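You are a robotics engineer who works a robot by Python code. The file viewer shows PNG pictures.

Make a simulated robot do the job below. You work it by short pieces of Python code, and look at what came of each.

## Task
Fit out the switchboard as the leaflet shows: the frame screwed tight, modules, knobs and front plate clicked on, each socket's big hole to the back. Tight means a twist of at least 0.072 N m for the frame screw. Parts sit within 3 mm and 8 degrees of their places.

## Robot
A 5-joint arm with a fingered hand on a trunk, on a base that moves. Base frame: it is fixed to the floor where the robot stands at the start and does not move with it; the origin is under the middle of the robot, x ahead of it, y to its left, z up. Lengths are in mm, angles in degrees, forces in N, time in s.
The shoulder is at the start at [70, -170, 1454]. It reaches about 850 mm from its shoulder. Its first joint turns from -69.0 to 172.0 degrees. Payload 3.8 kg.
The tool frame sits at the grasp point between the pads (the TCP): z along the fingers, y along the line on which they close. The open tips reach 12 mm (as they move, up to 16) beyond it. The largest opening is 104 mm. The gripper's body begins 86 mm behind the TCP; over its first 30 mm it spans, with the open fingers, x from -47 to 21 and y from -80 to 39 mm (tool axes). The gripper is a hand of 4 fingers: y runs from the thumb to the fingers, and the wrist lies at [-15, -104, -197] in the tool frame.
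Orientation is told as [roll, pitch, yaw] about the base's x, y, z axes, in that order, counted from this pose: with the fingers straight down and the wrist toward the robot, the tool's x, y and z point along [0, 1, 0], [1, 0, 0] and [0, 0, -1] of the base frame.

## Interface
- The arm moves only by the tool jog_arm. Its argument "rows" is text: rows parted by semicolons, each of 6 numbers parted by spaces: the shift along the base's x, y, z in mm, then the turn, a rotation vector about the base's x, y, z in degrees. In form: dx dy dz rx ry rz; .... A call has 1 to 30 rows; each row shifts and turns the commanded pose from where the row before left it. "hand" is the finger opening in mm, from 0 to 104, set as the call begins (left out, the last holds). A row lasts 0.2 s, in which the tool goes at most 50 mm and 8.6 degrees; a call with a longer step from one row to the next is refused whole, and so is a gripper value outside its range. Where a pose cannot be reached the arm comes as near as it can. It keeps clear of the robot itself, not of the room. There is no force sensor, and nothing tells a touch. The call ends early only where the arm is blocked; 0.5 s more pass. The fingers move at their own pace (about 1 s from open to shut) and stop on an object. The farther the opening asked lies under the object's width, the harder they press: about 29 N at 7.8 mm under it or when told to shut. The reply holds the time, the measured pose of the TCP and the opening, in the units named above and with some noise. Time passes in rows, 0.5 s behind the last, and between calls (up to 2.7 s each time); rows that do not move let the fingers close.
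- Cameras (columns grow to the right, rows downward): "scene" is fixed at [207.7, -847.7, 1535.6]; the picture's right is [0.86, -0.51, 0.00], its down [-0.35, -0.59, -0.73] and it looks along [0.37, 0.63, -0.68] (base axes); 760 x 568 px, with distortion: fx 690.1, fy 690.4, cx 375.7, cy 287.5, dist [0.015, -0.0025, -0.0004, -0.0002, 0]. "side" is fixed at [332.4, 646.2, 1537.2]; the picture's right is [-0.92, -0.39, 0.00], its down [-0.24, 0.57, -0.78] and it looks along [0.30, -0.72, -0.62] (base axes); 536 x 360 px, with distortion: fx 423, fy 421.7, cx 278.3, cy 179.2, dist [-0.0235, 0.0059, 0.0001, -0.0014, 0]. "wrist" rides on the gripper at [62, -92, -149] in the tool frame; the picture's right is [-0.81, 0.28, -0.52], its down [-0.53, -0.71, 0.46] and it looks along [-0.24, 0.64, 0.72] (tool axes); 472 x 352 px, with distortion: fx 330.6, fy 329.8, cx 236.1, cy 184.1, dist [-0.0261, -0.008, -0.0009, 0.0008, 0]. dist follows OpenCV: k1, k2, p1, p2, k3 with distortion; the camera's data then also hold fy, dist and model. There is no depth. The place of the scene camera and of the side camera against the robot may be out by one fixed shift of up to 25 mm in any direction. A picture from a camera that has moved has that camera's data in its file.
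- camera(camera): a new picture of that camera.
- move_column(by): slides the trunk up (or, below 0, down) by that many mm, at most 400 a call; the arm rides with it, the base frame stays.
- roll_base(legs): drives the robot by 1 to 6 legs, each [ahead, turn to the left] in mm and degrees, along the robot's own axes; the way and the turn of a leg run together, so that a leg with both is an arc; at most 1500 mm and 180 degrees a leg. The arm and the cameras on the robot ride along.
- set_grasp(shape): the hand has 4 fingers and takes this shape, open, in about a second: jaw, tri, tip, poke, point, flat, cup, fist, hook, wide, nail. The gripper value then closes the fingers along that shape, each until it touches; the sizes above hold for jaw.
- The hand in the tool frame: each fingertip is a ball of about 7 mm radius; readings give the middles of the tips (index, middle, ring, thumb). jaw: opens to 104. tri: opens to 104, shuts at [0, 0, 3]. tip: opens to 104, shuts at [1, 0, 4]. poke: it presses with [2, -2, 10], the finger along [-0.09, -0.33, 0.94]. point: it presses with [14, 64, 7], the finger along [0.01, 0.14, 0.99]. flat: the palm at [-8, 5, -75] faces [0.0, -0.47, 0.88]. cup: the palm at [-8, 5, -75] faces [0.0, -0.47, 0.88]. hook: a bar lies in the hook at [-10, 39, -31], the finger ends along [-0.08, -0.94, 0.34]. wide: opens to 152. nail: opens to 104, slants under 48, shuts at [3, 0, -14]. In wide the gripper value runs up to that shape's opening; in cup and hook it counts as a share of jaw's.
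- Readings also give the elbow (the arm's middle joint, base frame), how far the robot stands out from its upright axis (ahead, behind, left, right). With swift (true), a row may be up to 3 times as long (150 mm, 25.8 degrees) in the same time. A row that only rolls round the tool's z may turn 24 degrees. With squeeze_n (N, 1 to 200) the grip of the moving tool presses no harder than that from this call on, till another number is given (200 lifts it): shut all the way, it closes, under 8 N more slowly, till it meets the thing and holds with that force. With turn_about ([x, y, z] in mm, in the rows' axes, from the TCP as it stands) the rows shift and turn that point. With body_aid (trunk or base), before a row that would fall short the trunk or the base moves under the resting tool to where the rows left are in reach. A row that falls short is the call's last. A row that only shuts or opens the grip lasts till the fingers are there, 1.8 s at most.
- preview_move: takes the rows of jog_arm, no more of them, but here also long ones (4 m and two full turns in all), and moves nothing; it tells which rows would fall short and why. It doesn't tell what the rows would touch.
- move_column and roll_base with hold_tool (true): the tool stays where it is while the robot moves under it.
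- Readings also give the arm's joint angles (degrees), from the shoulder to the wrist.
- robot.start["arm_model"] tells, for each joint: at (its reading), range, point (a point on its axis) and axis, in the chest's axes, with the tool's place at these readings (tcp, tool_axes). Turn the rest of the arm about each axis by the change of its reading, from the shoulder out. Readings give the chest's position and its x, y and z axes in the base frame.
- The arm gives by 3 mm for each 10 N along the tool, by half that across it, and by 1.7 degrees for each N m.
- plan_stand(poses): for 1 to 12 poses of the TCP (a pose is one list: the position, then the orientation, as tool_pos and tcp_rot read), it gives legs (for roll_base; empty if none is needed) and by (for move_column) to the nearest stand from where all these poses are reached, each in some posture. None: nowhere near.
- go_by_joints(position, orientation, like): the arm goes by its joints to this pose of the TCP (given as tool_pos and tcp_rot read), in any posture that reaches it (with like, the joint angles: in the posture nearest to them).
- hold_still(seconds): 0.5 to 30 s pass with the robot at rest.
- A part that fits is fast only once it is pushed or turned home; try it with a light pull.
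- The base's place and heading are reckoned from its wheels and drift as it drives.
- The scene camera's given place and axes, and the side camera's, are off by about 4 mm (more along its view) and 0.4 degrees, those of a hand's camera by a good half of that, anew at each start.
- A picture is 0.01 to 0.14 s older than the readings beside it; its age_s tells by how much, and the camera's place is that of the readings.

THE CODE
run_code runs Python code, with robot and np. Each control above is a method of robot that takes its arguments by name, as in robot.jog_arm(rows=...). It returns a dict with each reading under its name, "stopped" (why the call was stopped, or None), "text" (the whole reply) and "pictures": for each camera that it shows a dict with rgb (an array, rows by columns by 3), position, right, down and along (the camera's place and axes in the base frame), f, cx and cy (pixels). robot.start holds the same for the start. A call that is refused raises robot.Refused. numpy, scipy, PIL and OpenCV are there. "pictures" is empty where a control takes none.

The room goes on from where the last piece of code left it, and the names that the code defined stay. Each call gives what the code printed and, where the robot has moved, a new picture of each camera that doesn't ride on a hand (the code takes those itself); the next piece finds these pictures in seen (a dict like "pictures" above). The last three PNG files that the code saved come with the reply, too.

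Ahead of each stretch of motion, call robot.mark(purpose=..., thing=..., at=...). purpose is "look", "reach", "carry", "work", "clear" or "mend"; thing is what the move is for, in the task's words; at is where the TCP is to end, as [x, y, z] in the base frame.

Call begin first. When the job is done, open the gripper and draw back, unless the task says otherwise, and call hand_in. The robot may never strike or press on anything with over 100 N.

Request:
begin()

```text
The code runs in /workdir/runs/start0.
clock: 0.0
tool_pos: [351.0, -562.2, 1005.5]
tcp_rot: [0.0, 0.0, 0.0]
finger_gap: 103.7
shape: jaw
fingertips: [[5.6, 58.1, 2.8], [-11.6, 58.9, 4.1], [-27.6, 59.0, 0.5], [-0.1, -58.9, 2.3]]
joint angles: [-53.0, 88.5, 0.0, 82.2, 0.0, 7.8, 88.5]
elbow: [78.9, -510.1, 1423.5]
trunk travel left (down, up): [-907.0, 33.0]
robot x, y, heading: [-0.9, -4.0, 0.2]
stands out: [426.0, 272.0, 309.0, 617.0]
chest position: [0.9, -1.0, 1454.3]
chest axes: [[1.0, 0.0, 0.0], [0.0, 1.0, 0.0003], [0.0, -0.0003, 1.0]]
at 0 s; pictures: scene, side
```

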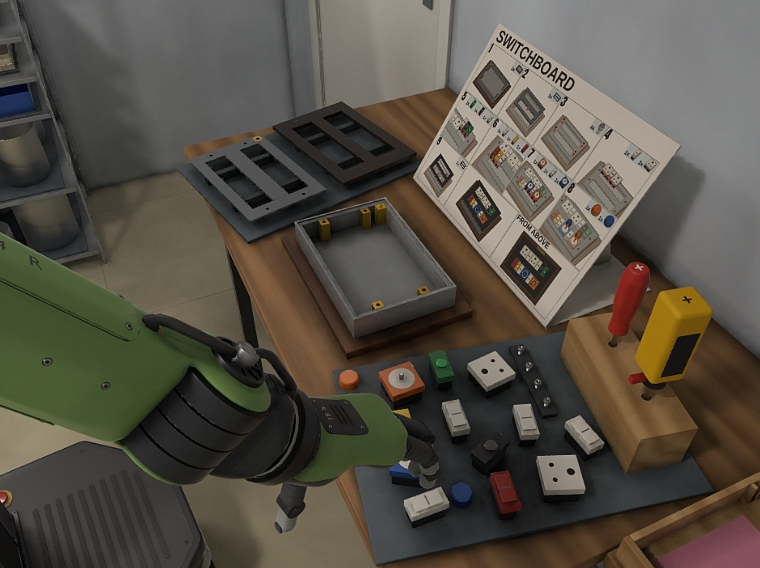

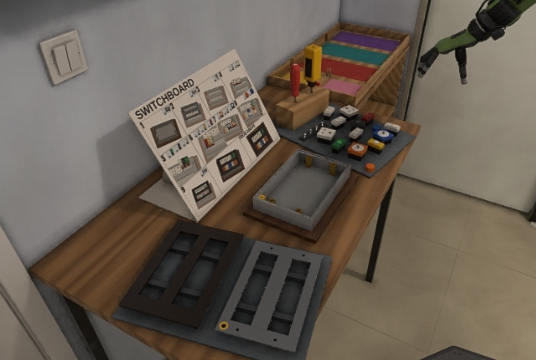

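```python
import numpy as np, cv2
from PIL import Image
print(robot.start.keys())
print(robot.start['arm_model'])
print(robot.start['text'])
for k,v in robot.start['pictures'].items():
    print(k,{a:b for a,b in v.items() if a!='rgb'})
def crop(p,box,s,name):
    im=Image.fromarray(np.asarray(p['rgb'] if isinstance(p,dict) else p).astype(np.uint8)).crop(box)
    im=im.resize((int(im.width*s),int(im.height*s)),Image.LANCZOS)
    im.save(name)
P0=robot.start['pictures']
crop(P0['scene'],(400,10,700,330),4,'leaf.png')
crop(P0['scene'],(320,250,730,568),3,'mods.png')
crop(P0['scene'],(160,80,490,370),4,'box.png')
```

```text
dict_keys(['stopped', 'text', 'clock', 'tool_pos', 'tcp_rot', 'finger_gap', 'shape', 'fingertips', 'joint angles', 'elbow', 'trunk travel left (down, up)', 'robot x, y, heading', 'stands out', 'chest position', 'chest axes', 'pictures', 'arm_model'])
{'at': [-53.0, 88.48, 0.0, 82.24, 0.0, 7.79, 88.47], 'range': [[-66.0, 170.0], [-23.0, 147.0], [0.0, 0.0], [2.0, 144.0], [0.0, 0.0], [-115.0, 115.0], [-172.0, 172.0]], 'point': [[70.0, -100.0, 0.1], [70.0, -169.1, 0.1], [67.8, -271.0, -1.5], [80.6, -508.5, -28.9], [131.4, -550.2, -98.1], [245.8, -576.2, -251.0], [278.9, -576.2, -295.0]], 'axis': [[0.0, -1.0, 0.0003], [-0.6019, 0.0002, 0.7986], [0.0, 0.0, 0.0], [0.7983, -0.0264, 0.6017], [0.0, 0.0, 0.0], [0.7983, -0.0264, 0.6017], [0.6019, 0.0003, -0.7986]], 'slides': [False, False, False, False, False, False, False], 'tcp': [350.3, -561.2, -448.3], 'tool_axes': [[-0.0004, 1.0, 0.0001], [1.0, 0.0004, 0.0001], [0.0001, 0.0001, -1.0]]}
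clock: 0.0
tool_pos: [351.0, -562.2, 1005.5]
tcp_rot: [0.0, 0.0, 0.0]
finger_gap: 103.7
shape: jaw
fingertips: [[5.6, 58.1, 2.8], [-11.6, 58.9, 4.1], [-27.6, 59.0, 0.5], [-0.1, -58.9, 2.3]]
joint angles: [-53.0, 88.5, 0.0, 82.2, 0.0, 7.8, 88.5]
elbow: [78.9, -510.1, 1423.5]
trunk travel left (down, up): [-907.0, 33.0]
robot x, y, heading: [-0.9, -4.0, 0.2]
stands out: [426.0, 272.0, 309.0, 617.0]
chest position: [0.9, -1.0, 1454.3]
chest axes: [[1.0, 0.0, 0.0], [0.0, 1.0, 0.0003], [0.0, -0.0003, 1.0]]
scene {'position': array([ 207.7, -847.7, 1535.6]), 'right': array([ 0.8591, -0.5118,  0.    ]), 'down': array([-0.3487, -0.5852, -0.7321]), 'along': array([ 0.3747,  0.6289, -0.6812]), 'f': 690.1, 'cx': 375.7, 'cy': 287.5, 'fy': 690.4, 'dist': array([ 0.015 , -0.0025, -0.0004, -0.0002,  0.    ]), 'model': 'radial', 'age_s': 0.116}
wrist {'position': array([ 257.6, -501.1, 1154.5]), 'right': array([ 0.274 , -0.8104,  0.5179]), 'down': array([-0.7139, -0.5322, -0.4552]), 'along': array([ 0.6445, -0.2449, -0.7243]), 'f': 330.6, 'cx': 236.1, 'cy': 184.1, 'fy': 329.8, 'dist': array([-0.0261, -0.008 , -0.0009,  0.0008,  0.    ]), 'model': 'radial', 'age_s': 0.032}
side {'position': array([ 332.4,  646.2, 1537.2]), 'right': array([-0.9212, -0.3891,  0.    ]), 'down': array([-0.2421,  0.5731, -0.7829]), 'along': array([ 0.3046, -0.7212, -0.6221]), 'f': 423.0, 'cx': 278.3, 'cy': 179.2, 'fy': 421.7, 'dist': array([-0.0235,  0.0059,  0.0001, -0.0014,  0.    ]), 'model': 'radial', 'age_s': 0.111}
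at 0 s; pictures: leaf.png, mods.png, box.png
```

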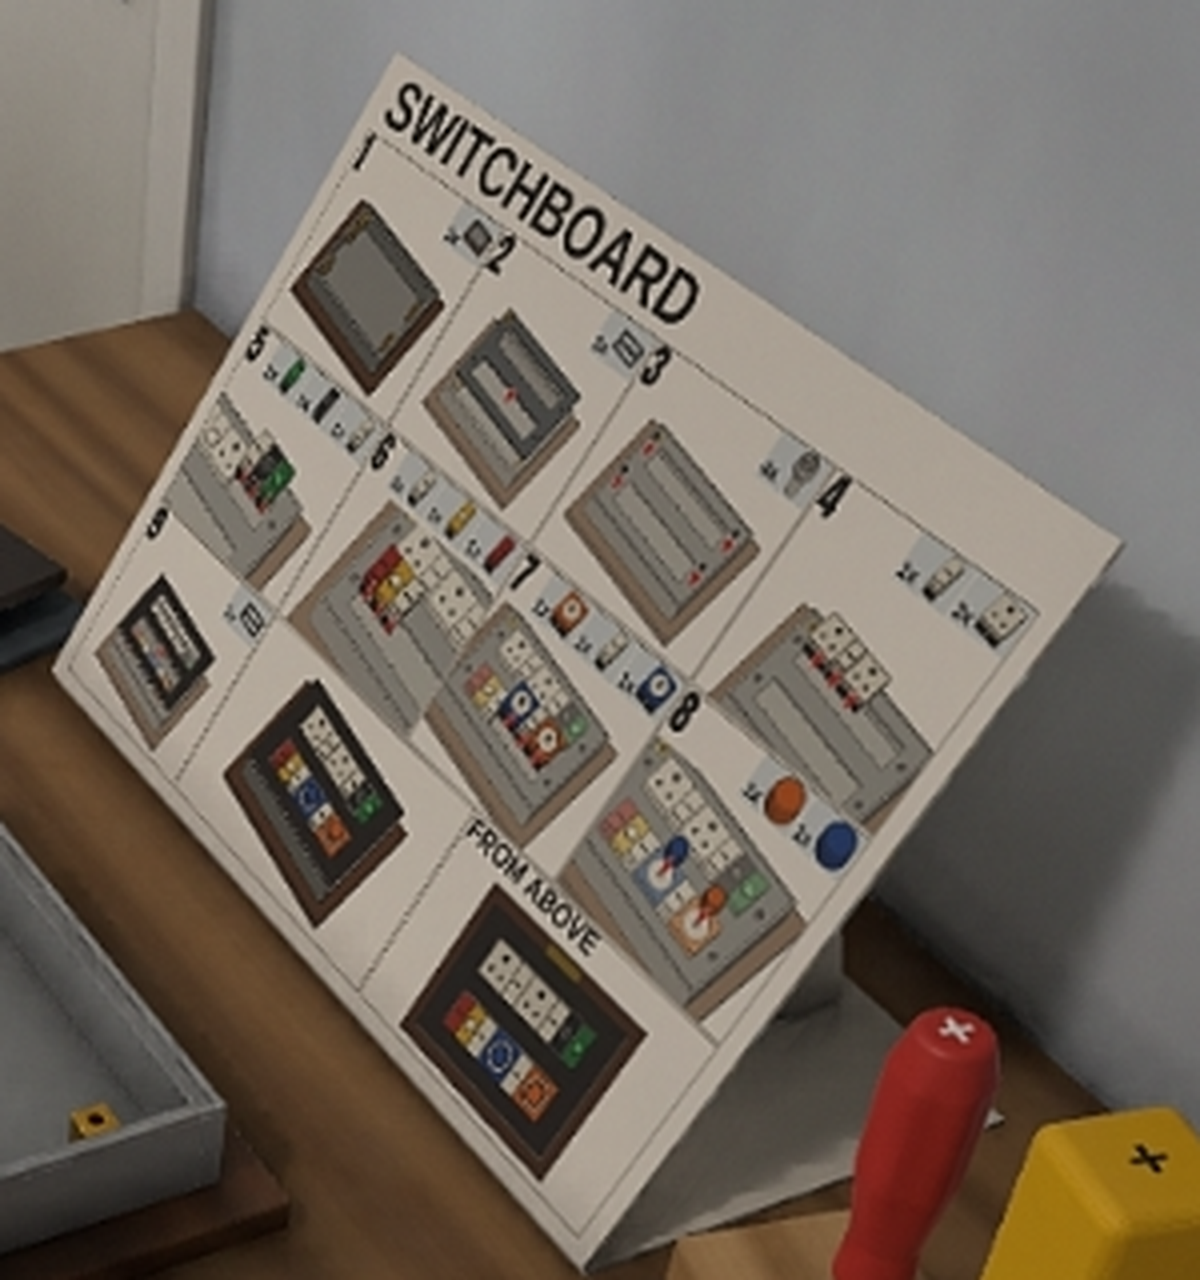

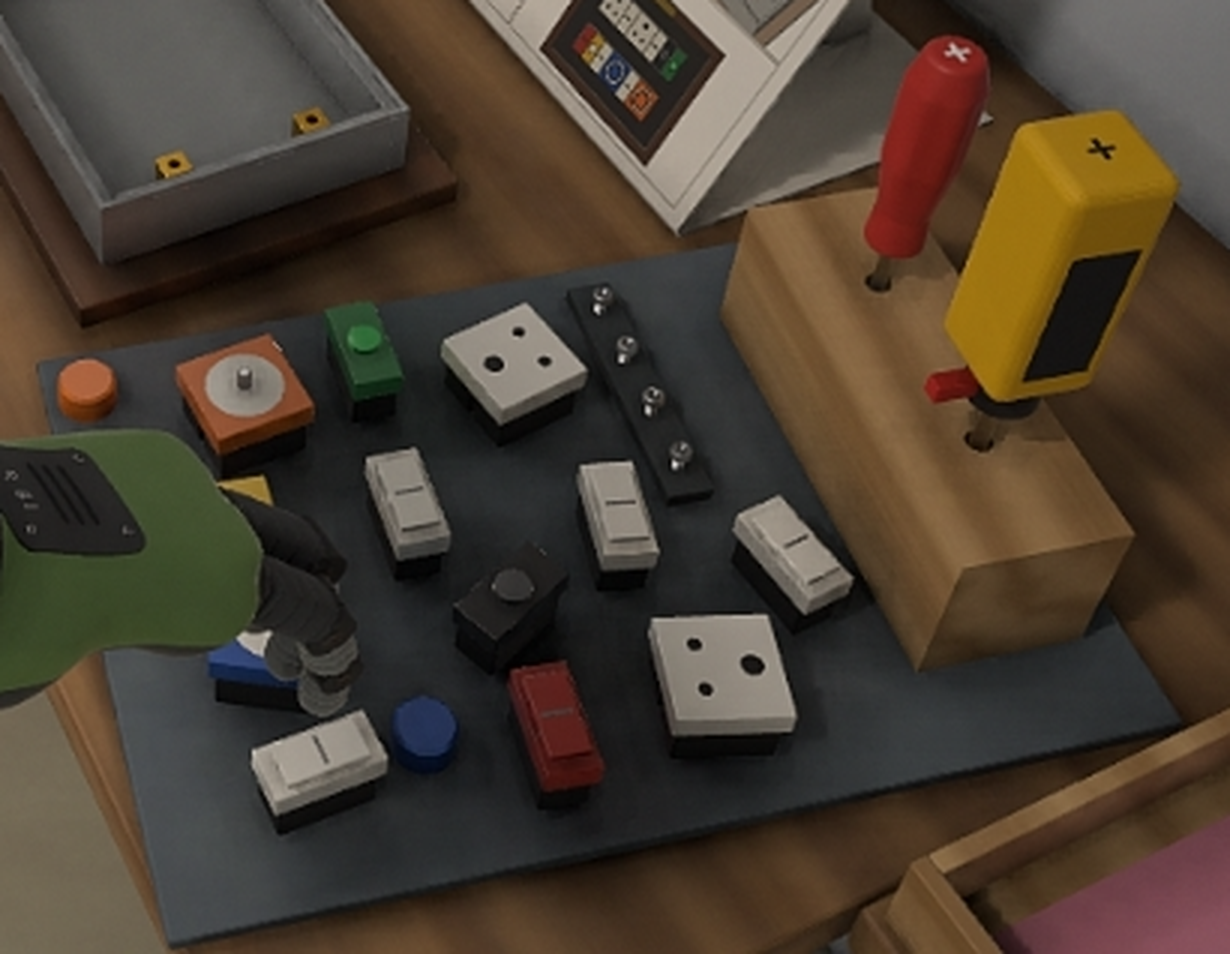

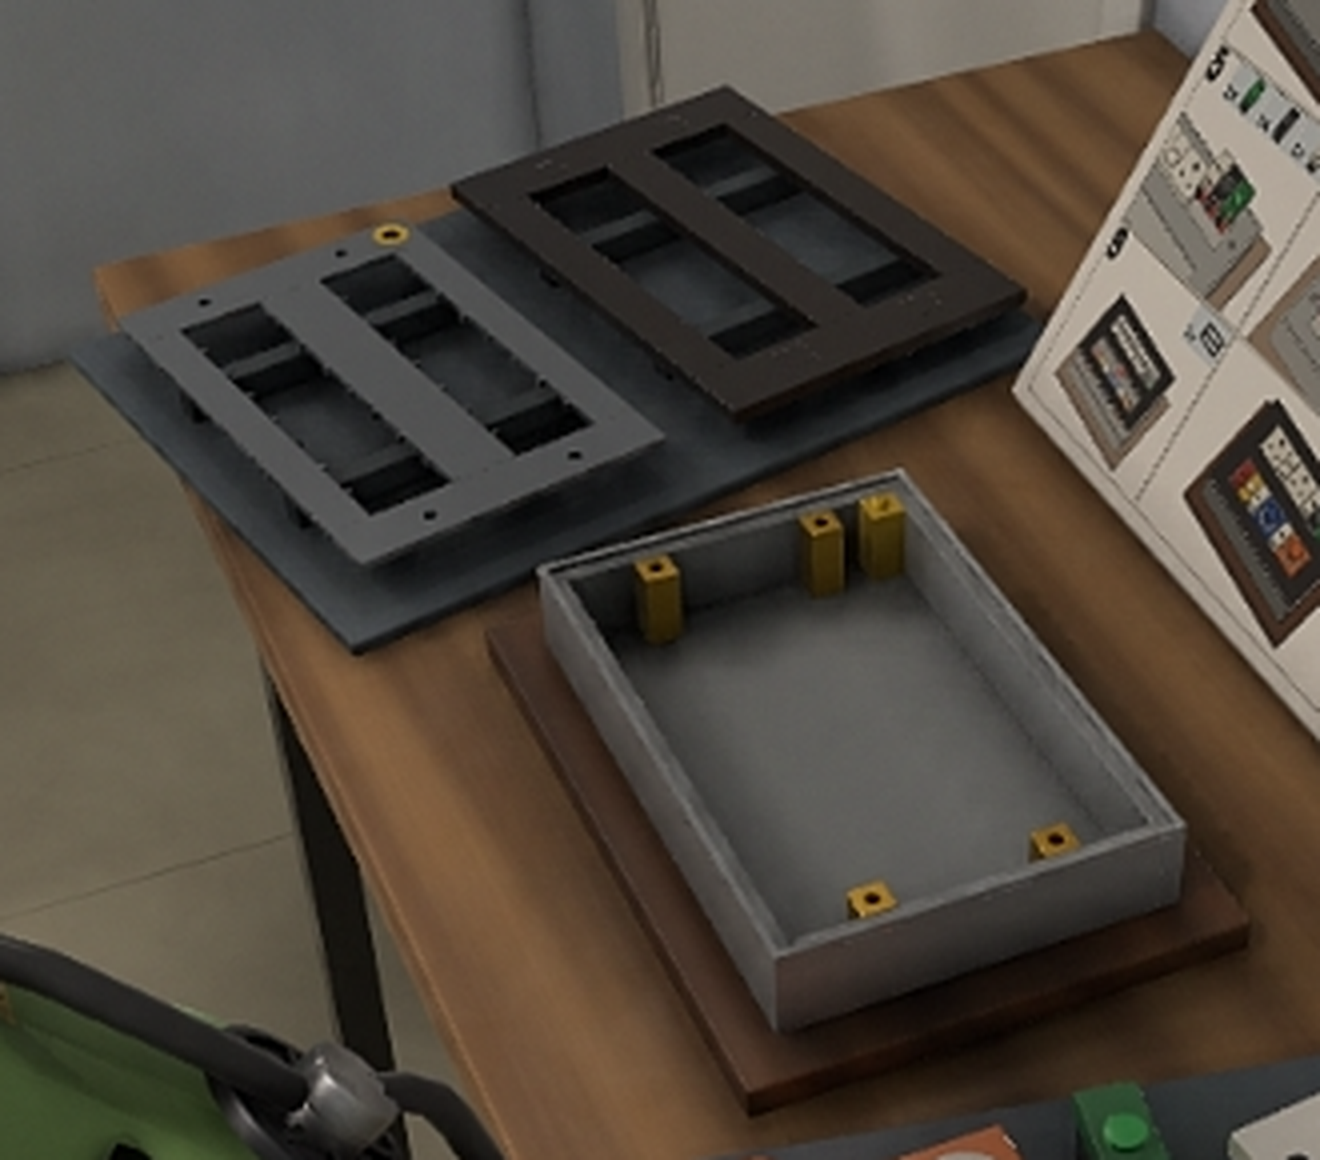

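```python
def shot(cam,n=1):
    acc=None
    for i in range(n):
        r=robot.camera(camera=cam)
        p=r['pictures'][cam]
        a=np.asarray(p['rgb']).astype(np.float32)
        acc=a if acc is None else acc+a
    p=dict(p); p['rgb']=acc/n; p['r']={k:v for k,v in r.items() if k!='pictures'}
    return p
S0=shot('scene',6); D0=shot('side',6); W0=shot('wrist',3)
print(W0['r']['text'])
def save(a,name,s=1):
    a=a['rgb'] if isinstance(a,dict) else a
    im=Image.fromarray(np.clip(a,0,255).astype(np.uint8))
    if s!=1: im=im.resize((int(im.width*s),int(im.height*s)),Image.LANCZOS)
    im.save(name)
src=np.float32([[499.5,23],[681,146],[546,328],[413,177]])
Wd,Hd=1400,1000
H=cv2.getPerspectiveTransform(src,np.float32([[0,0],[Wd,0],[Wd,Hd],[0,Hd]]))
save(cv2.warpPerspective(S0['rgb'],H,(Wd,Hd),flags=cv2.INTER_CUBIC)*1.3,'leaf.png')
save(W0,'w.png',2.5)
save(D0,'side.png',2.5)
```

```text
taken
at 0 s; pictures: leaf.png, w.png, side.png
```

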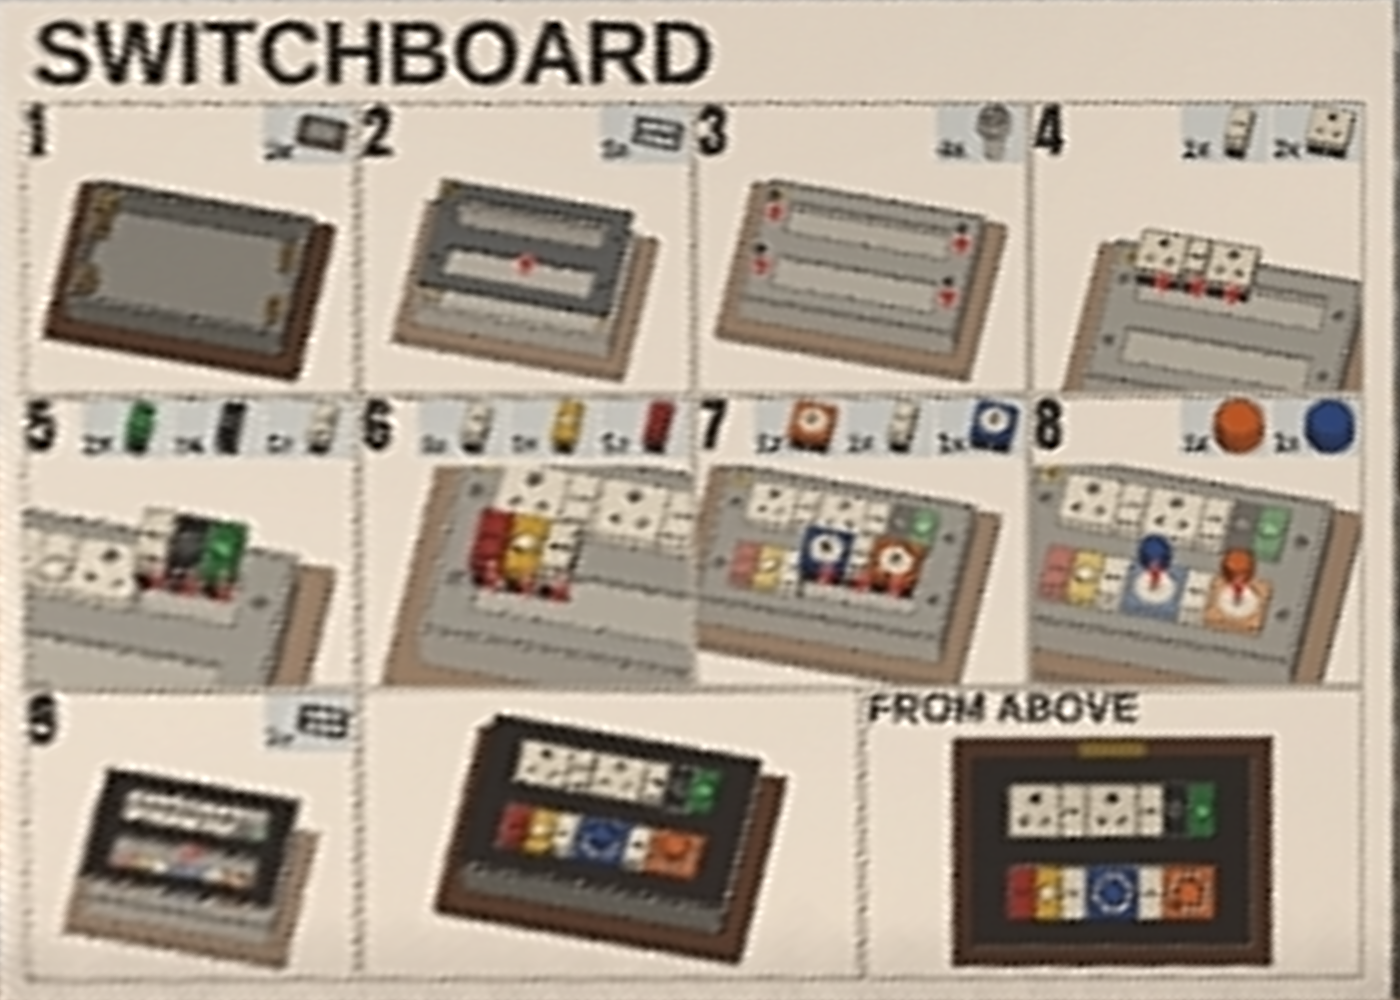

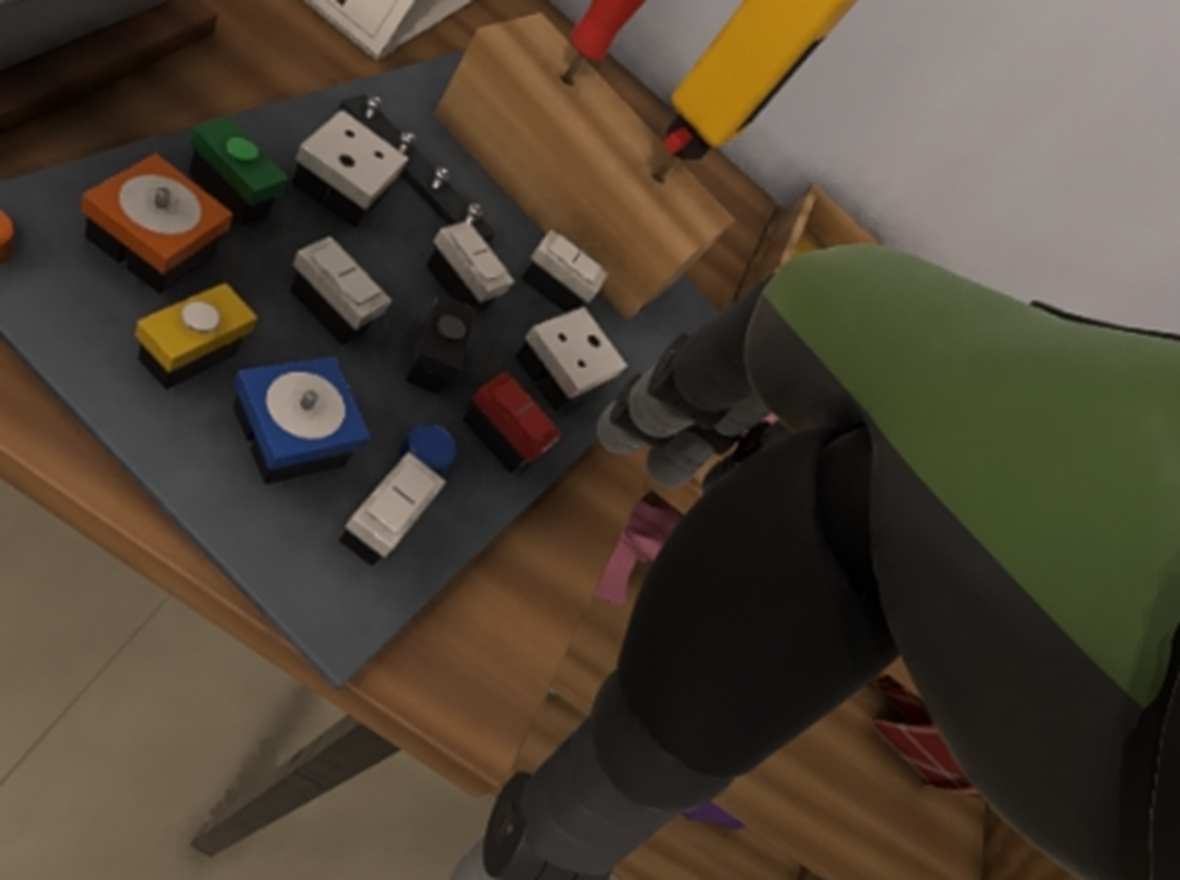

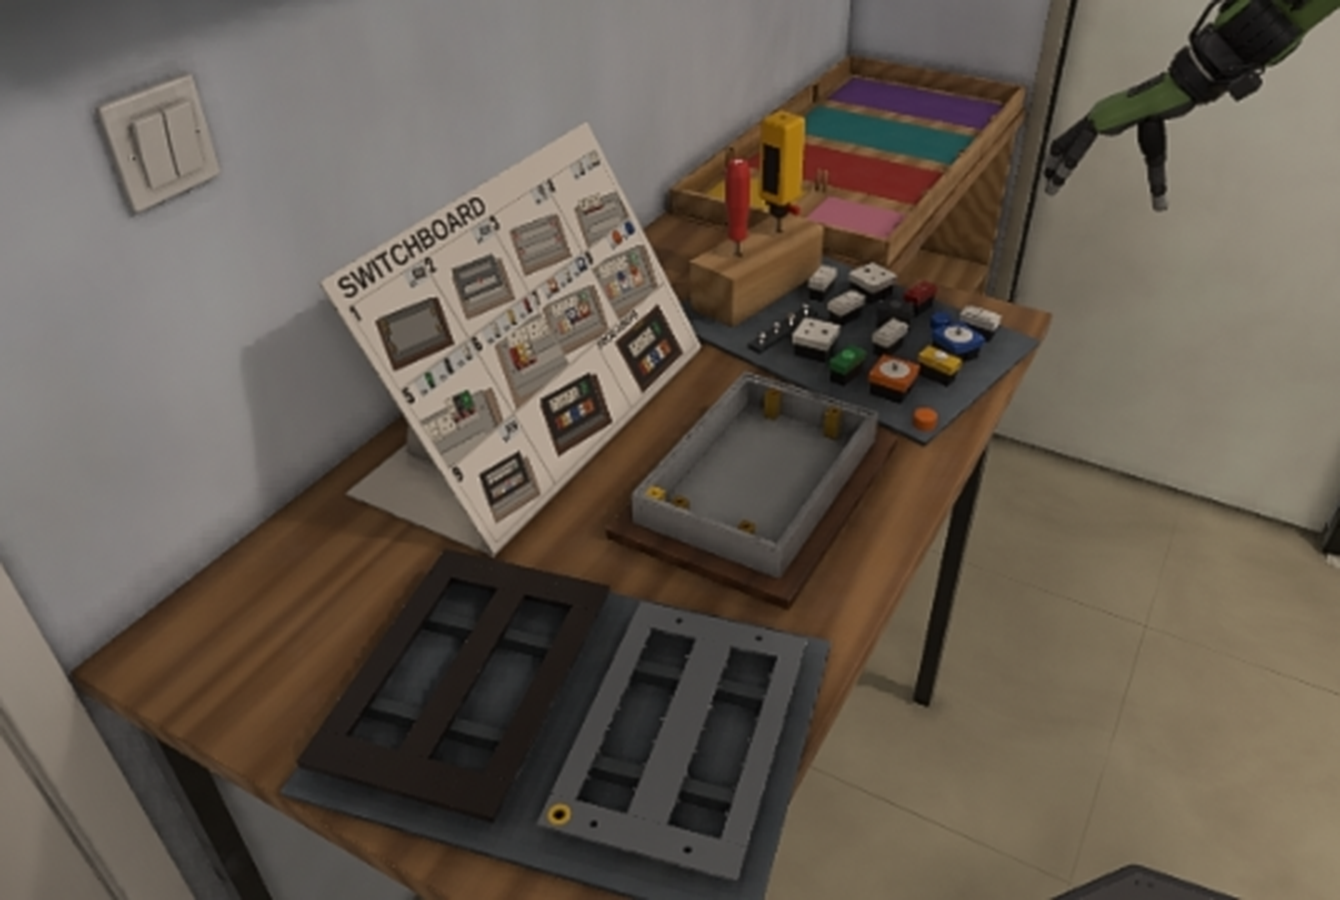

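```python
from scipy.spatial.transform import Rotation as Rot
from scipy.optimize import least_squares
np.set_printoptions(precision=1,suppress=True,linewidth=160)
def Kof(p): return np.array([[p['f'],0,p['cx']],[0,p['fy'],p['cy']],[0,0,1.]])
def Rof(p):
    M=np.array([p['right'],p['down'],p['along']],float)
    u,s,vt=np.linalg.svd(M); return u@vt
def ray(p,uv):
    uv=np.asarray(uv,float).reshape(-1,1,2)
    n=cv2.undistortPoints(uv,Kof(p),np.asarray(p['dist'],float)).reshape(-1,2)
    d=np.c_[n,np.ones(len(n))]@Rof(p)
    return d/np.linalg.norm(d,axis=1,keepdims=True)
def proj(p,X):
    X=np.asarray(X,float).reshape(-1,3)
    c=(X-p['position'])@Rof(p).T
    x=c[:,0]/c[:,2]; y=c[:,1]/c[:,2]; r2=x*x+y*y
    k1,k2,p1,p2,k3=p['dist']
    f=1+k1*r2+k2*r2*r2+k3*r2**3
    xd=x*f+2*p1*x*y+p2*(r2+2*x*x); yd=y*f+p1*(r2+2*y*y)+2*p2*x*y
    return np.c_[p['f']*xd+p['cx'],p['fy']*yd+p['cy']]
def onz(p,uv,z):
    d=ray(p,uv); o=np.asarray(p['position'],float)
    return o+d*((z-o[2])/d[:,2])[:,None]
def tri(obs):
    A=np.zeros((3,3)); b=np.zeros(3)
    for p,uv in obs:
        d=ray(p,uv)[0]; M=np.eye(3)-np.outer(d,d); A+=M; b+=M@p['position']
    X=np.linalg.solve(A,b)
    return X,[np.round(proj(p,X)[0]-uv,1) for p,uv in obs]
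from PIL import ImageDraw
def zoom(p,box,s,name,pts=None,gain=1.0,grid=10,lines=None,gamma=1.0):
    a=p['rgb'] if isinstance(p,dict) else p
    a=np.clip(255*(np.clip(np.asarray(a,np.float32),0,255)/255)**gamma*gain,0,255).astype(np.uint8)
    x0,y0,x1,y1=[int(v) for v in box]
    im=Image.fromarray(a).crop((x0,y0,x1,y1)).resize((int((x1-x0)*s),int((y1-y0)*s)),Image.BICUBIC)
    d=ImageDraw.Draw(im)
    T=lambda u,v:((u-x0+.5)*s,(v-y0+.5)*s)
    if grid:
        for u in range((x0//grid+1)*grid,x1,grid):
            X,_=T(u,0); d.line([(X,0),(X,6)],fill=(255,255,0)); d.text((X-8,7),str(u),fill=(255,255,0))
        for v in range((y0//grid+1)*grid,y1,grid):
            _,Y=T(0,v); d.line([(0,Y),(6,Y)],fill=(255,255,0)); d.text((8,Y-5),str(v),fill=(255,255,0))
    if pts is not None:
        for u,v in np.asarray(pts).reshape(-1,2):
            X,Y=T(u,v); d.line([(X-5,Y),(X+5,Y)],fill=(255,0,255)); d.line([(X,Y-5),(X,Y+5)],fill=(255,0,255))
    if lines is not None:
        for L in lines:
            d.line([T(u,v) for u,v in L],fill=(0,255,255))
    if name: im.save(name)
    return im
def sc(x,y,x0,y0,s): return (x0+x/s-.5,y0+y/s-.5)
B=lambda x,y:sc(x,y,160,80,4); M_=lambda x,y:sc(x,y,320,250,3); D_=lambda x,y:sc(x,y,0,0,2.5)
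pairs={'ring':(B(391,235),D_(560,814)),'fh_bl':(B(341,254),D_(594,824)),'fh_fl':(B(205,302),D_(688,850)),'fh_br':(B(575,455),D_(679,621)),'fh_fr':(B(430,515),D_(759,638)),
'box_fl':(B(538,568),D_(781,545)),'box_bl':(B(902,467),D_(632,496)),'box_br':(B(1186,824),D_(747,374)),'box_fr':(B(778,955),D_(878,412)),
'board_fl':(B(485,628),D_(789,596)),
'orangepin':(M_(245,372),D_(895,366)),'oknob':(M_(87,380),D_(926,415)),'greenbtn':(M_(364,338),D_(848,355)),
'plate_fl':(B(452,187),D_(497,815)),'plate_bl':(B(727,86),D_(299,762)),'plate_br':(B(1027,292),D_(446,551)),'plate_fr':(B(737,411),D_(609,586)),
'redtop':(M_(957,50),D_(739,160)),'yeltop':(M_(1101,150),D_(783,117)),'redhole':(M_(877,284),D_(739,254)),'yelhole':(M_(979,440),D_(780,231)),
'leaf_tl':((499.5,23),D_(321,282)),'leaf_tr':((681,146),D_(587,123)),'leaf_br':((546,328),D_(702,349)),'leaf_bl':((413,177),D_(494,554))}
for k,(a,b) in pairs.items():
    print(k,*tri([(S0,a),(D0,b)]))
W_=lambda x,y:sc(x,y,0,0,2.5)
for k,a,b in [('orangepin',M_(245,372),W_(163,193)),('greenbtn',M_(364,338),W_(241,149)),('redhole',M_(877,284),W_(567,79)),('yelhole',M_(979,440),W_(659,177)),('s1big',M_(494,363),W_(347,160)),('s2big',M_(753,665),W_(593,341))]:
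    print(k,*tri([(S0,a),(W0,b)]))
```

```text
ring [605.2 274.7 837. ] [array([-2.6,  1.7]), array([-2.5, -1.9])]
fh_bl [578.1 272.1 836.4] [array([-2.6,  1.6]), array([-2.5, -1.9])]
fh_fl [506.3 264.8 837. ] [array([-3.1,  1.6]), array([-3., -2.])]
fh_br [600.   64.7 838.1] [array([-2.6,  1.8]), array([-2. , -1.5])]
fh_fr [527.8  56.6 838.7] [array([-2.8,  1.7]), array([-2.1, -1.4])]
box_fl [538.9 -32.9 866.3] [array([-2. ,  1.3]), array([-1.4, -0.9])]
box_bl [698.1 -46.5 863.4] [array([-2.5,  2.2]), array([-1.7, -1.5])]
box_br [ 669.9 -285.8  864.7] [array([-3.5,  2.8]), array([-1.7, -1.5])]
box_fr [ 513.1 -268.8  866.5] [array([-3.4,  2.1]), array([-1.7, -1.1])]
board_fl [521.8 -10.7 827.6] [array([-2.2,  1.3]), array([-1.6, -1. ])]
orangepin [ 521.  -376.6  856.9] [array([-3.4,  2.2]), array([-1.5, -1. ])]
oknob [ 470.4 -328.6  833.5] [array([-3.4,  2. ]), array([-1.6, -0.9])]
greenbtn [ 578.3 -384.   852.6] [array([-2.7,  2. ]), array([-1.2, -0.9])]
plate_fl [646.9 295.2 840.2] [array([-2.6,  1.9]), array([-2.6, -2.1])]
plate_bl [812.5 315.1 840. ] [array([-2.,  2.]), array([-2.2, -2. ])]
plate_br [838.3  70.2 840. ] [array([-2.,  2.]), array([-1.5, -1.5])]
plate_fr [674.3  53.1 841.6] [array([-2.3,  1.8]), array([-1.7, -1.4])]
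redtop [ 760.9 -494.8 1020.1] [array([-1.8,  1.8]), array([-0.6, -0.7])]
yeltop [ 733.9 -575.6 1048.7] [array([-1.6,  1.6]), array([-0.4, -0.6])]
redhole [ 758.6 -496.3  892.7] [array([-1.8,  1.6]), array([-0.6, -0.7])]
yelhole [ 731.6 -576.6  893.7] [array([-2.3,  2. ]), array([-0.7, -0.8])]
leaf_tl [ 959.2   18.6 1076.1] [array([-1. ,  1.6]), array([-0.8, -1.1])]
leaf_tr [ 913.2 -399.4 1077.5] [array([-1.5,  1.9]), array([-0.5, -0.8])]
leaf_br [ 764.4 -383.3  815.3] [array([-2.7,  2.3]), array([-1.2, -1.1])]
leaf_bl [809.7  35.8 815.8] [array([-2. ,  1.9]), array([-1.5, -1.4])]
orangepin [ 532.2 -367.4  841.3] [array([-0.1,  1.8]), array([-0.5, -2.2])]
greenbtn [ 592.2 -372.2  833.6] [array([0. , 1.5]), array([-0.4, -1.6])]
redhole [ 779.4 -485.4  871.6] [array([0.1, 1.1]), array([-0.1, -0.9])]
yelhole [ 751.8 -568.6  872.5] [array([-0. ,  1.5]), array([-0. , -1.2])]
s1big [ 633.9 -412.5  832.2] [array([-0. ,  1.5]), array([-0.2, -1.5])]
s2big [ 628.3 -583.7  831. ] [array([-0.2,  1.1]), array([ 0. , -0.8])]
at 0 s; pictures: none, as the robot has not moved
```

```python
AM=robot.start['arm_model']
JI=[0,1,3,5,6]
JP=np.array(AM['point'],float)[JI]; JA=np.array(AM['axis'],float)[JI]; JA/=np.linalg.norm(JA,axis=1,keepdims=True)
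Q0=np.array(AM['at'],float)[JI]; QR=np.array(AM['range'],float)[JI]
T0p=np.array(AM['tcp'],float); T0R=np.array(AM['tool_axes'],float).T
R0=np.array([[0,1,0],[1,0,0],[0,0,-1.]]).T
def rodr(a,th):
    K=np.array([[0,-a[2],a[1]],[a[2],0,-a[0]],[-a[1],a[0],0]])
    return np.eye(3)+np.sin(th)*K+(1-np.cos(th))*K@K
def fk_chest(q,full=False):
    R=np.eye(3); t=np.zeros(3); pts=[];axs=[]
    for i in range(5):
        pts.append(R@JP[i]+t); axs.append(R@JA[i])
        Ri=rodr(JA[i],np.radians(q[i]-Q0[i]))
        t=t+R@(JP[i]-Ri@JP[i]); R=R@Ri
    if full: return R@T0p+t,R@T0R,np.array(pts),np.array(axs)
    return R@T0p+t,R@T0R
def Rrpy(rpy): return Rot.from_euler('xyz',rpy,degrees=True).as_matrix()@R0
def rpyR(R): return Rot.from_matrix(R@R0.T).as_euler('xyz',degrees=True)
def Rz(a): return rodr(np.array([0,0,1.]),np.radians(a))
def ik(pos,R,base=(0,0,0),q0=None,h0=1400):
    Rb=Rz(base[2]); p=Rb.T@(np.array(pos,float)-[base[0],base[1],0]); Rt=Rb.T@R
    x=np.r_[Q0 if q0 is None else q0,h0].astype(float)
    for it in range(60):
        pp,RR,pts,axs=fk_chest(x[:5],True)
        e=np.r_[p-(pp+[0,0,x[5]]),300*Rot.from_matrix(Rt@RR.T).as_rotvec()]
        if np.linalg.norm(e)<0.02: break
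        J=np.zeros((6,6))
        for i in range(5):
            J[:3,i]=np.cross(axs[i],pp-pts[i])*np.pi/180; J[3:,i]=300*axs[i]*np.pi/180
        J[2,5]=5
        dx=np.linalg.solve(J.T@J+1e-3*np.eye(6),J.T@e)
        m=np.abs(dx).max()
        if m>15: dx*=15/m
        dx[5]*=5
        x+=dx; x[:5]=np.clip(x[:5],QR[:,0],QR[:,1]); x[5]=np.clip(x[5],548,1487)
    return x,np.linalg.norm(e)
def ikall(pos,R,base=(0,0,0),n=12):
    rs=np.random.RandomState(0); out=[]
    for k in range(n):
        q=Q0 if k==0 else rs.uniform(QR[:,0],QR[:,1])
        x,e=ik(pos,R,base,q,rs.uniform(1000,1480))
        if e<0.5 and not any(np.abs(x-o).max()<2 for o in out): out.append(x)
    return out
for name,pos in [('box',(620,-150,850)),('frame',(570,180,830)),('plate',(760,195,830)),('mods',(560,-480,835)),('screws',(680,-450,830)),('driver',(750,-570,980))]:
    print(name)
    for yaw in range(-180,180,30):
        o=ikall(pos,Rrpy([0,0,yaw]),n=8)
        if o: print('  ',yaw,o)
```

```text
box
   0 [array([ 124.5,   -0.4,   21.6, -109.1,    0.4,  611.5])]
frame
plate
mods
   0 [array([ -53. ,  127.8,   81.2,    8.8,  127.8, 1123.6]), array([ 127. ,   31.6,   12.7, -102.7,  -31.6,  662.4])]
   30 [array([-42.3, 128.6,  66.1,  46.6, 106.2, 995.6]), array([-35.4, 139.2,  40.2,  77.3, 117.8, 787.5])]
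screws
   -30 [array([ 83.4,  26.3,  49.6, -96.8,   4.8, 858.1])]
driver
at 0 s; pictures: none, as the robot has not moved
```

```python
import time
def vrodr(a,th):
    K=np.array([[0,-a[2],a[1]],[a[2],0,-a[0]],[-a[1],a[0],0]])
    return np.eye(3)+np.sin(th)[:,None,None]*K+(1-np.cos(th))[:,None,None]*(K@K)
def vfk(Q):
    n=len(Q); R=np.tile(np.eye(3),(n,1,1)); t=np.zeros((n,3)); pts=[];axs=[]
    for i in range(5):
        pts.append(R@JP[i]+t); axs.append(R@JA[i])
        Ri=vrodr(JA[i],np.radians(Q[:,i]-Q0[i]))
        t=t+np.einsum('nij,nj->ni',R,JP[i]-Ri@JP[i]); R=R@Ri
    return R@T0p+t,R@T0R,np.stack(pts,1),np.stack(axs,1)
def vik(P,RT,Qi,Hi,its=40):
    X=np.c_[Qi,Hi].astype(float)
    for it in range(its):
        pp,RR,pts,axs=vfk(X[:,:5]); pp2=pp.copy(); pp2[:,2]+=X[:,5]
        e=np.c_[P-pp2,300*Rot.from_matrix(RT@RR.transpose(0,2,1)).as_rotvec()]
        J=np.zeros((len(X),6,6))
        J[:,:3,:5]=np.cross(axs,pp[:,None]-pts).transpose(0,2,1)*np.pi/180
        J[:,3:,:5]=300*axs.transpose(0,2,1)*np.pi/180; J[:,2,5]=5
        Jt=J.transpose(0,2,1)
        dx=np.linalg.solve(Jt@J+1e-3*np.eye(6),(Jt@e[:,:,None]))[:,:,0]
        m=np.abs(dx).max(1,keepdims=True); dx*=np.minimum(1,15/np.maximum(m,1e-9)); dx[:,5]*=5
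        X+=dx; X[:,:5]=np.clip(X[:,:5],QR[:,0],QR[:,1]); X[:,5]=np.clip(X[:,5],548,1487)
    return X,np.linalg.norm(e,axis=1),pts
try:
    import matplotlib; matplotlib.use('Agg'); import matplotlib.pyplot as plt; print('mpl ok')
except Exception as ex: print(ex)
t=time.time()
xs=np.arange(-300,851,25); ys=np.arange(-950,451,25)
G=np.array([(x,y,850.) for x in xs for y in ys])
maps={}
seeds=[[-53,88,82,8,88],[-40,40,110,-20,40],[0,10,80,-40,0],[-30,110,50,60,90],[-60,60,60,20,100],[30,60,60,60,0]]
for yaw in range(-120,181,20):
    best=np.full((len(G),6),np.nan)
    for s in seeds:
        X,e,pts=vik(G,np.tile(Rrpy([0,0,yaw]),(len(G),1,1)),np.tile(s,(len(G),1)),np.full(len(G),1350.),30)
        ok=(e<1)&(pts[:,2,2]+X[:,5]>950)
        up=ok&(np.isnan(best[:,5])|(X[:,5]>best[:,5]))
        best[up]=X[up]
    maps[yaw]=best
print(time.time()-t)
tiles=[]
for yaw,b in maps.items():
    h=b[:,5].reshape(len(xs),len(ys))[::-1,::-1]
    im=cv2.applyColorMap(np.clip((np.nan_to_num(h)-800)/700*255,0,255).astype(np.uint8),cv2.COLORMAP_JET)[:,:,::-1].copy(); im[np.isnan(h)]=255
    im=cv2.resize(im,None,fx=6,fy=6,interpolation=cv2.INTER_NEAREST)
    pt=lambda x,y:(int((450-y)/25*6+3),int((850-x)/25*6+3))
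    for g in range(-800,801,200):
        cv2.line(im,pt(g,450),pt(g,-950),(190,190,190),1); cv2.line(im,pt(850,g),pt(-300,g),(190,190,190),1)
    cv2.circle(im,pt(0,0),int(280/25*6),(0,0,0),1); cv2.circle(im,pt(70,-170),3,(0,0,0),-1)
    cv2.putText(im,str(yaw),(5,20),0,0.7,(0,0,0),2); im[:,-1]=0; im[-1]=0
    tiles.append(im)
Image.fromarray(np.vstack([np.hstack(tiles[i*4:i*4+4]) for i in range(4)])).save('map.png')
```

```text
No module named 'matplotlib'
80.01407122612
at 0 s; pictures: map.png
```

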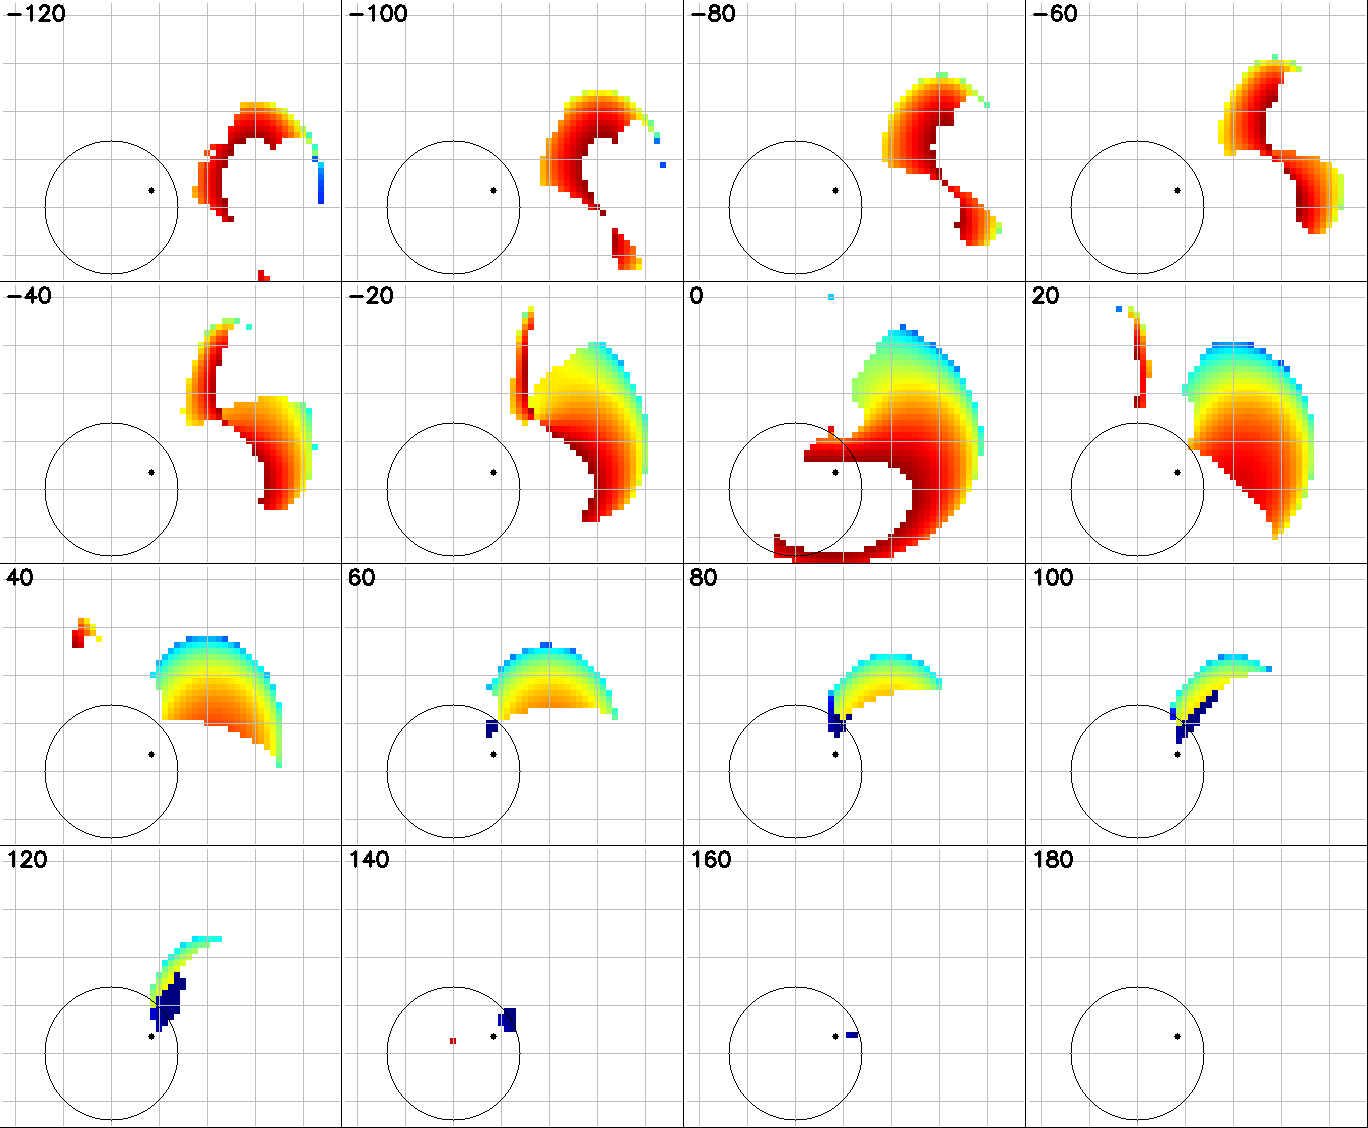

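```python
def pv(rows):
    try:
        r=robot.preview_move(rows=rows); print(rows[:60],'->',r['text']); return r
    except robot.Refused as e: print('REF',e)
r=pv(';'.join(['0 0 -10 0 0 0']*20)); print({k:v for k,v in r.items() if k not in('text',)})
pv(';'.join(['0 0 10 0 0 0']*20))
pv(';'.join(['10 0 0 0 0 0']*25))
pv(';'.join(['0 10 0 0 0 0']*30))
pv(';'.join(['0 0 0 0 0 3']*30))
pv(';'.join(['0 0 0 0 0 -3']*30))
for poses in [[[570,180,830,0,0,0]],[[570,180,830,0,0,0],[620,-150,850,0,0,0]],[[560,-480,830,0,0,90],[620,-150,850,0,0,90]],[[750,-570,980,0,0,0],[680,-450,950,0,0,0]],[[620,-150,850,0,0,0]]]:
    try:
        r=robot.plan_stand(poses=poses); print(poses,r['text'])
    except robot.Refused as e: print('REF',e)
help(robot)
```

```text
0 0 -10 0 0 0;0 0 -10 0 0 0;0 0 -10 0 0 0;0 0 -10 0 0 0;0 0  -> would fall short: row 1, 2, 3, 4, 5, 6, 7, 8, 9, 10, 11, 12, 13, 14, 15, 16, 17, 18, 19, 20 (row 1: the arm can't take that pose from this posture; short by 9.0 mm and 0.0 degrees; the last pose is in reach with the trunk moved by -200.0 mm; with body_aid the robot looks for a place from which the rows are in reach)
fingertips at the last pose, as now bent (base frame): [[408.0, -555.0, 803.0], [409.0, -572.0, 802.0], [409.0, -589.0, 806.0], [291.0, -562.0, 804.0]]
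{'stopped': None, 'would fall short': "row 1, 2, 3, 4, 5, 6, 7, 8, 9, 10, 11, 12, 13, 14, 15, 16, 17, 18, 19, 20 (row 1: the arm can't take that pose from this posture; short by 9.0 mm and 0.0 degrees; the last pose is in reach with the trunk moved by -200.0 mm; with body_aid the robot looks for a place from which the rows are in reach)", 'fingertips at the last pose, as now bent (base frame)': [[408.0, -555.0, 803.0], [409.0, -572.0, 802.0], [409.0, -589.0, 806.0], [291.0, -562.0, 804.0]], 'pictures': {}}
0 0 10 0 0 0;0 0 10 0 0 0;0 0 10 0 0 0;0 0 10 0 0 0;0 0 10 0 -> would fall short: row 1, 2, 3, 4, 5, 6, 7, 8, 9, 10, 11, 12, 13, 14, 15, 16, 17, 18, 19, 20 (row 1: the arm can't take that pose from this posture; short by 10.0 mm and 0.0 degrees; no clear posture reaches the last pose from here; with body_aid the robot looks for a place from which the rows are in reach)
fingertips at the last pose, as now bent (base frame): [[408.0, -555.0, 1203.0], [409.0, -572.0, 1202.0], [409.0, -589.0, 1206.0], [291.0, -562.0, 1204.0]]
10 0 0 0 0 0;10 0 0 0 0 0;10 0 0 0 0 0;10 0 0 0 0 0;10 0 0 0 -> would fall short: row 1, 2, 3, 4, 5, 6, 7, 8, 9, 10, 11, 12, 13, 14, 15, 16, 17, 18, 19, 20, 21, 22, 23, 24, 25 (row 1: the arm can't take that pose from this posture; short by 8.0 mm and 0.0 degrees; the last pose is in reach with the trunk moved by -450.0 mm; with body_aid the robot looks for a place from which the rows are in reach)
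fingertips at the last pose, as now bent (base frame): [[658.0, -555.0, 1003.0], [659.0, -572.0, 1002.0], [659.0, -589.0, 1006.0], [541.0, -562.0, 1004.0]]
0 10 0 0 0 0;0 10 0 0 0 0;0 10 0 0 0 0;0 10 0 0 0 0;0 10 0 0 -> would fall short: row 2, 4, 7, 16, 18, 19, 20, 22, 24, 25, 26, 27, 28, 29, 30 (row 2: the arm can't take that pose from this posture; short by 11.0 mm and 0.0 degrees; no clear posture reaches the last pose from here; with body_aid the robot looks for a place from which the rows are in reach)
fingertips at the last pose, as now bent (base frame): [[408.0, -255.0, 1003.0], [409.0, -272.0, 1002.0], [409.0, -289.0, 1006.0], [291.0, -262.0, 1004.0]]
0 0 0 0 0 3;0 0 0 0 0 3;0 0 0 0 0 3;0 0 0 0 0 3;0 0 0 0 0 3; -> would fall short: row 2, 4, 7, 9, 11, 13, 15, 22, 26 (row 2: the arm can't take that pose from this posture; short by 2.0 mm and 3.0 degrees; no clear posture reaches the last pose from here; with body_aid the robot looks for a place from which the rows are in reach)
fingertips at the last pose, as now bent (base frame): [[344.0, -503.0, 1003.0], [361.0, -502.0, 1002.0], [378.0, -502.0, 1006.0], [350.0, -620.0, 1004.0]]
0 0 0 0 0 -3;0 0 0 0 0 -3;0 0 0 0 0 -3;0 0 0 0 0 -3;0 0 0 0  -> would fall short: row 2, 5, 16, 19, 21, 23, 25 (row 2: the arm can't take that pose from this posture; short by 2.0 mm and 3.0 degrees; no clear posture reaches the last pose from here; with body_aid the robot looks for a place from which the rows are in reach)
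fingertips at the last pose, as now bent (base frame): [[356.0, -619.0, 1003.0], [339.0, -620.0, 1002.0], [322.0, -620.0, 1006.0], [350.0, -502.0, 1004.0]]
[[570, 180, 830, 0, 0, 0]] legs: [[0.0, 76.0], [309.2, 0.0], [0.0, -61.0]]
by: -100.0
[[570, 180, 830, 0, 0, 0], [620, -150, 850, 0, 0, 0]] legs: None
by: None
[[560, -480, 830, 0, 0, 90], [620, -150, 850, 0, 0, 90]] legs: None
by: None
[[750, -570, 980, 0, 0, 0], [680, -450, 950, 0, 0, 0]] legs: None
by: None
[[620, -150, 850, 0, 0, 0]] legs: []
by: -200.0
Help on Robot in module __main__ object:

class Robot(builtins.object)
 |  Methods defined here:
 |
 |  __getattr__(self, name)
 |
 |  __init__(self)
 |      Initialize self.  See help(type(self)) for accurate signature.
 |
 |  ----------------------------------------------------------------------
 |  Data descriptors defined here:
 |
 |  __dict__
 |      dictionary for instance variables
 |
 |  __weakref__
 |      list of weak references to the object
 |
 |  ----------------------------------------------------------------------
 |  Data and other attributes defined here:
 |
 |  Refused = <class '__main__.Refused'>
at 0 s; pictures: scene, side
```

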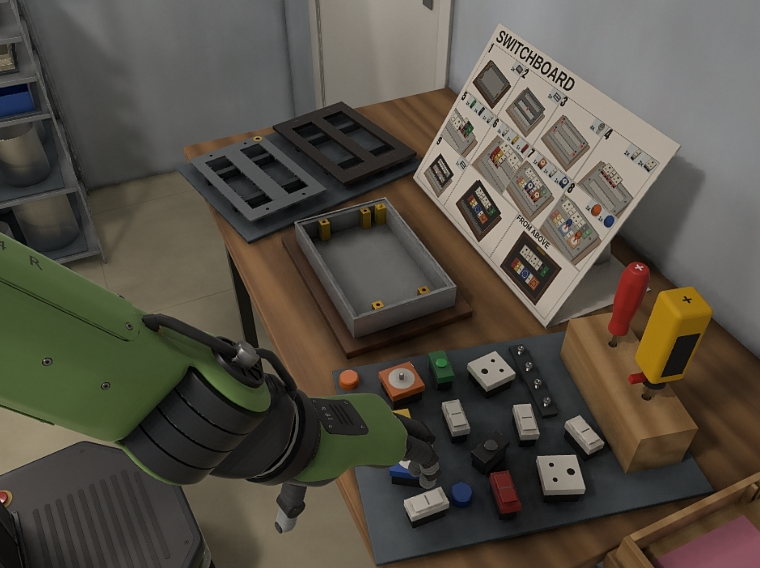

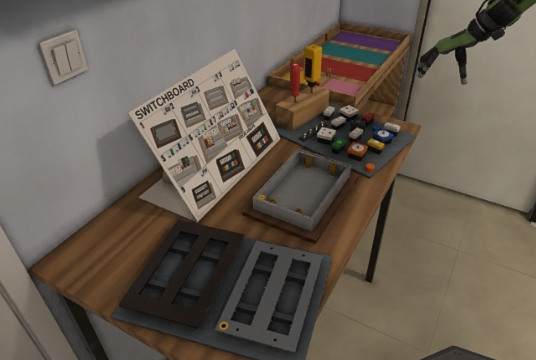

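```python
st=robot.start
def tips_base(r):
    R=Rrpy(r['tcp_rot']); return np.array(r['tool_pos'])+np.array(r['fingertips'])@R.T
tp=tips_base(st); print(tp)
print(proj(S0,tp)); print(proj(D0,tp)); print(proj(W0,tp))
a=zoom(S0,(260,420,460,550),6,None,pts=proj(S0,tp),gamma=0.7)
b=zoom(D0,(400,30,490,100),11,None,pts=proj(D0,tp),gamma=0.7)
def stack(ims,name,horiz=False):
    if horiz:
        o=Image.new('RGB',(sum(i.width for i in ims),max(i.height for i in ims))); x=0
        for i in ims: o.paste(i,(x,0)); x+=i.width
    else:
        o=Image.new('RGB',(max(i.width for i in ims),sum(i.height for i in ims))); y=0
        for i in ims: o.paste(i,(0,y)); y+=i.height
    o.save(name)
stack([a,b],'a.png')
stack([zoom(S0,(595,250,725,420),6,None,gamma=0.7),zoom(D0,(280,35,335,110),12,None,gamma=0.7)],'b.png',True)
stack([zoom(S0,(500,335,570,425),10,None,gamma=0.7),zoom(W0,(125,25,210,105),9,None,gamma=0.7)],'c.png',True)
```

```text
[[ 409.1 -556.6 1002.7]
 [ 409.9 -573.8 1001.4]
 [ 410.  -589.8 1005. ]
 [ 292.1 -562.3 1003.2]]
[[402.4 453.7]
 [413.5 468.5]
 [423.9 480. ]
 [287.1 520.5]]
[[415.   79.9]
 [415.5  77.9]
 [416.5  74.6]
 [457.1  86.1]]
[[247.9 169.9]
 [267.2 183.6]
 [288.5 193.4]
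 [193.1 354.9]]
at 0 s; pictures: a.png, b.png, c.png
```

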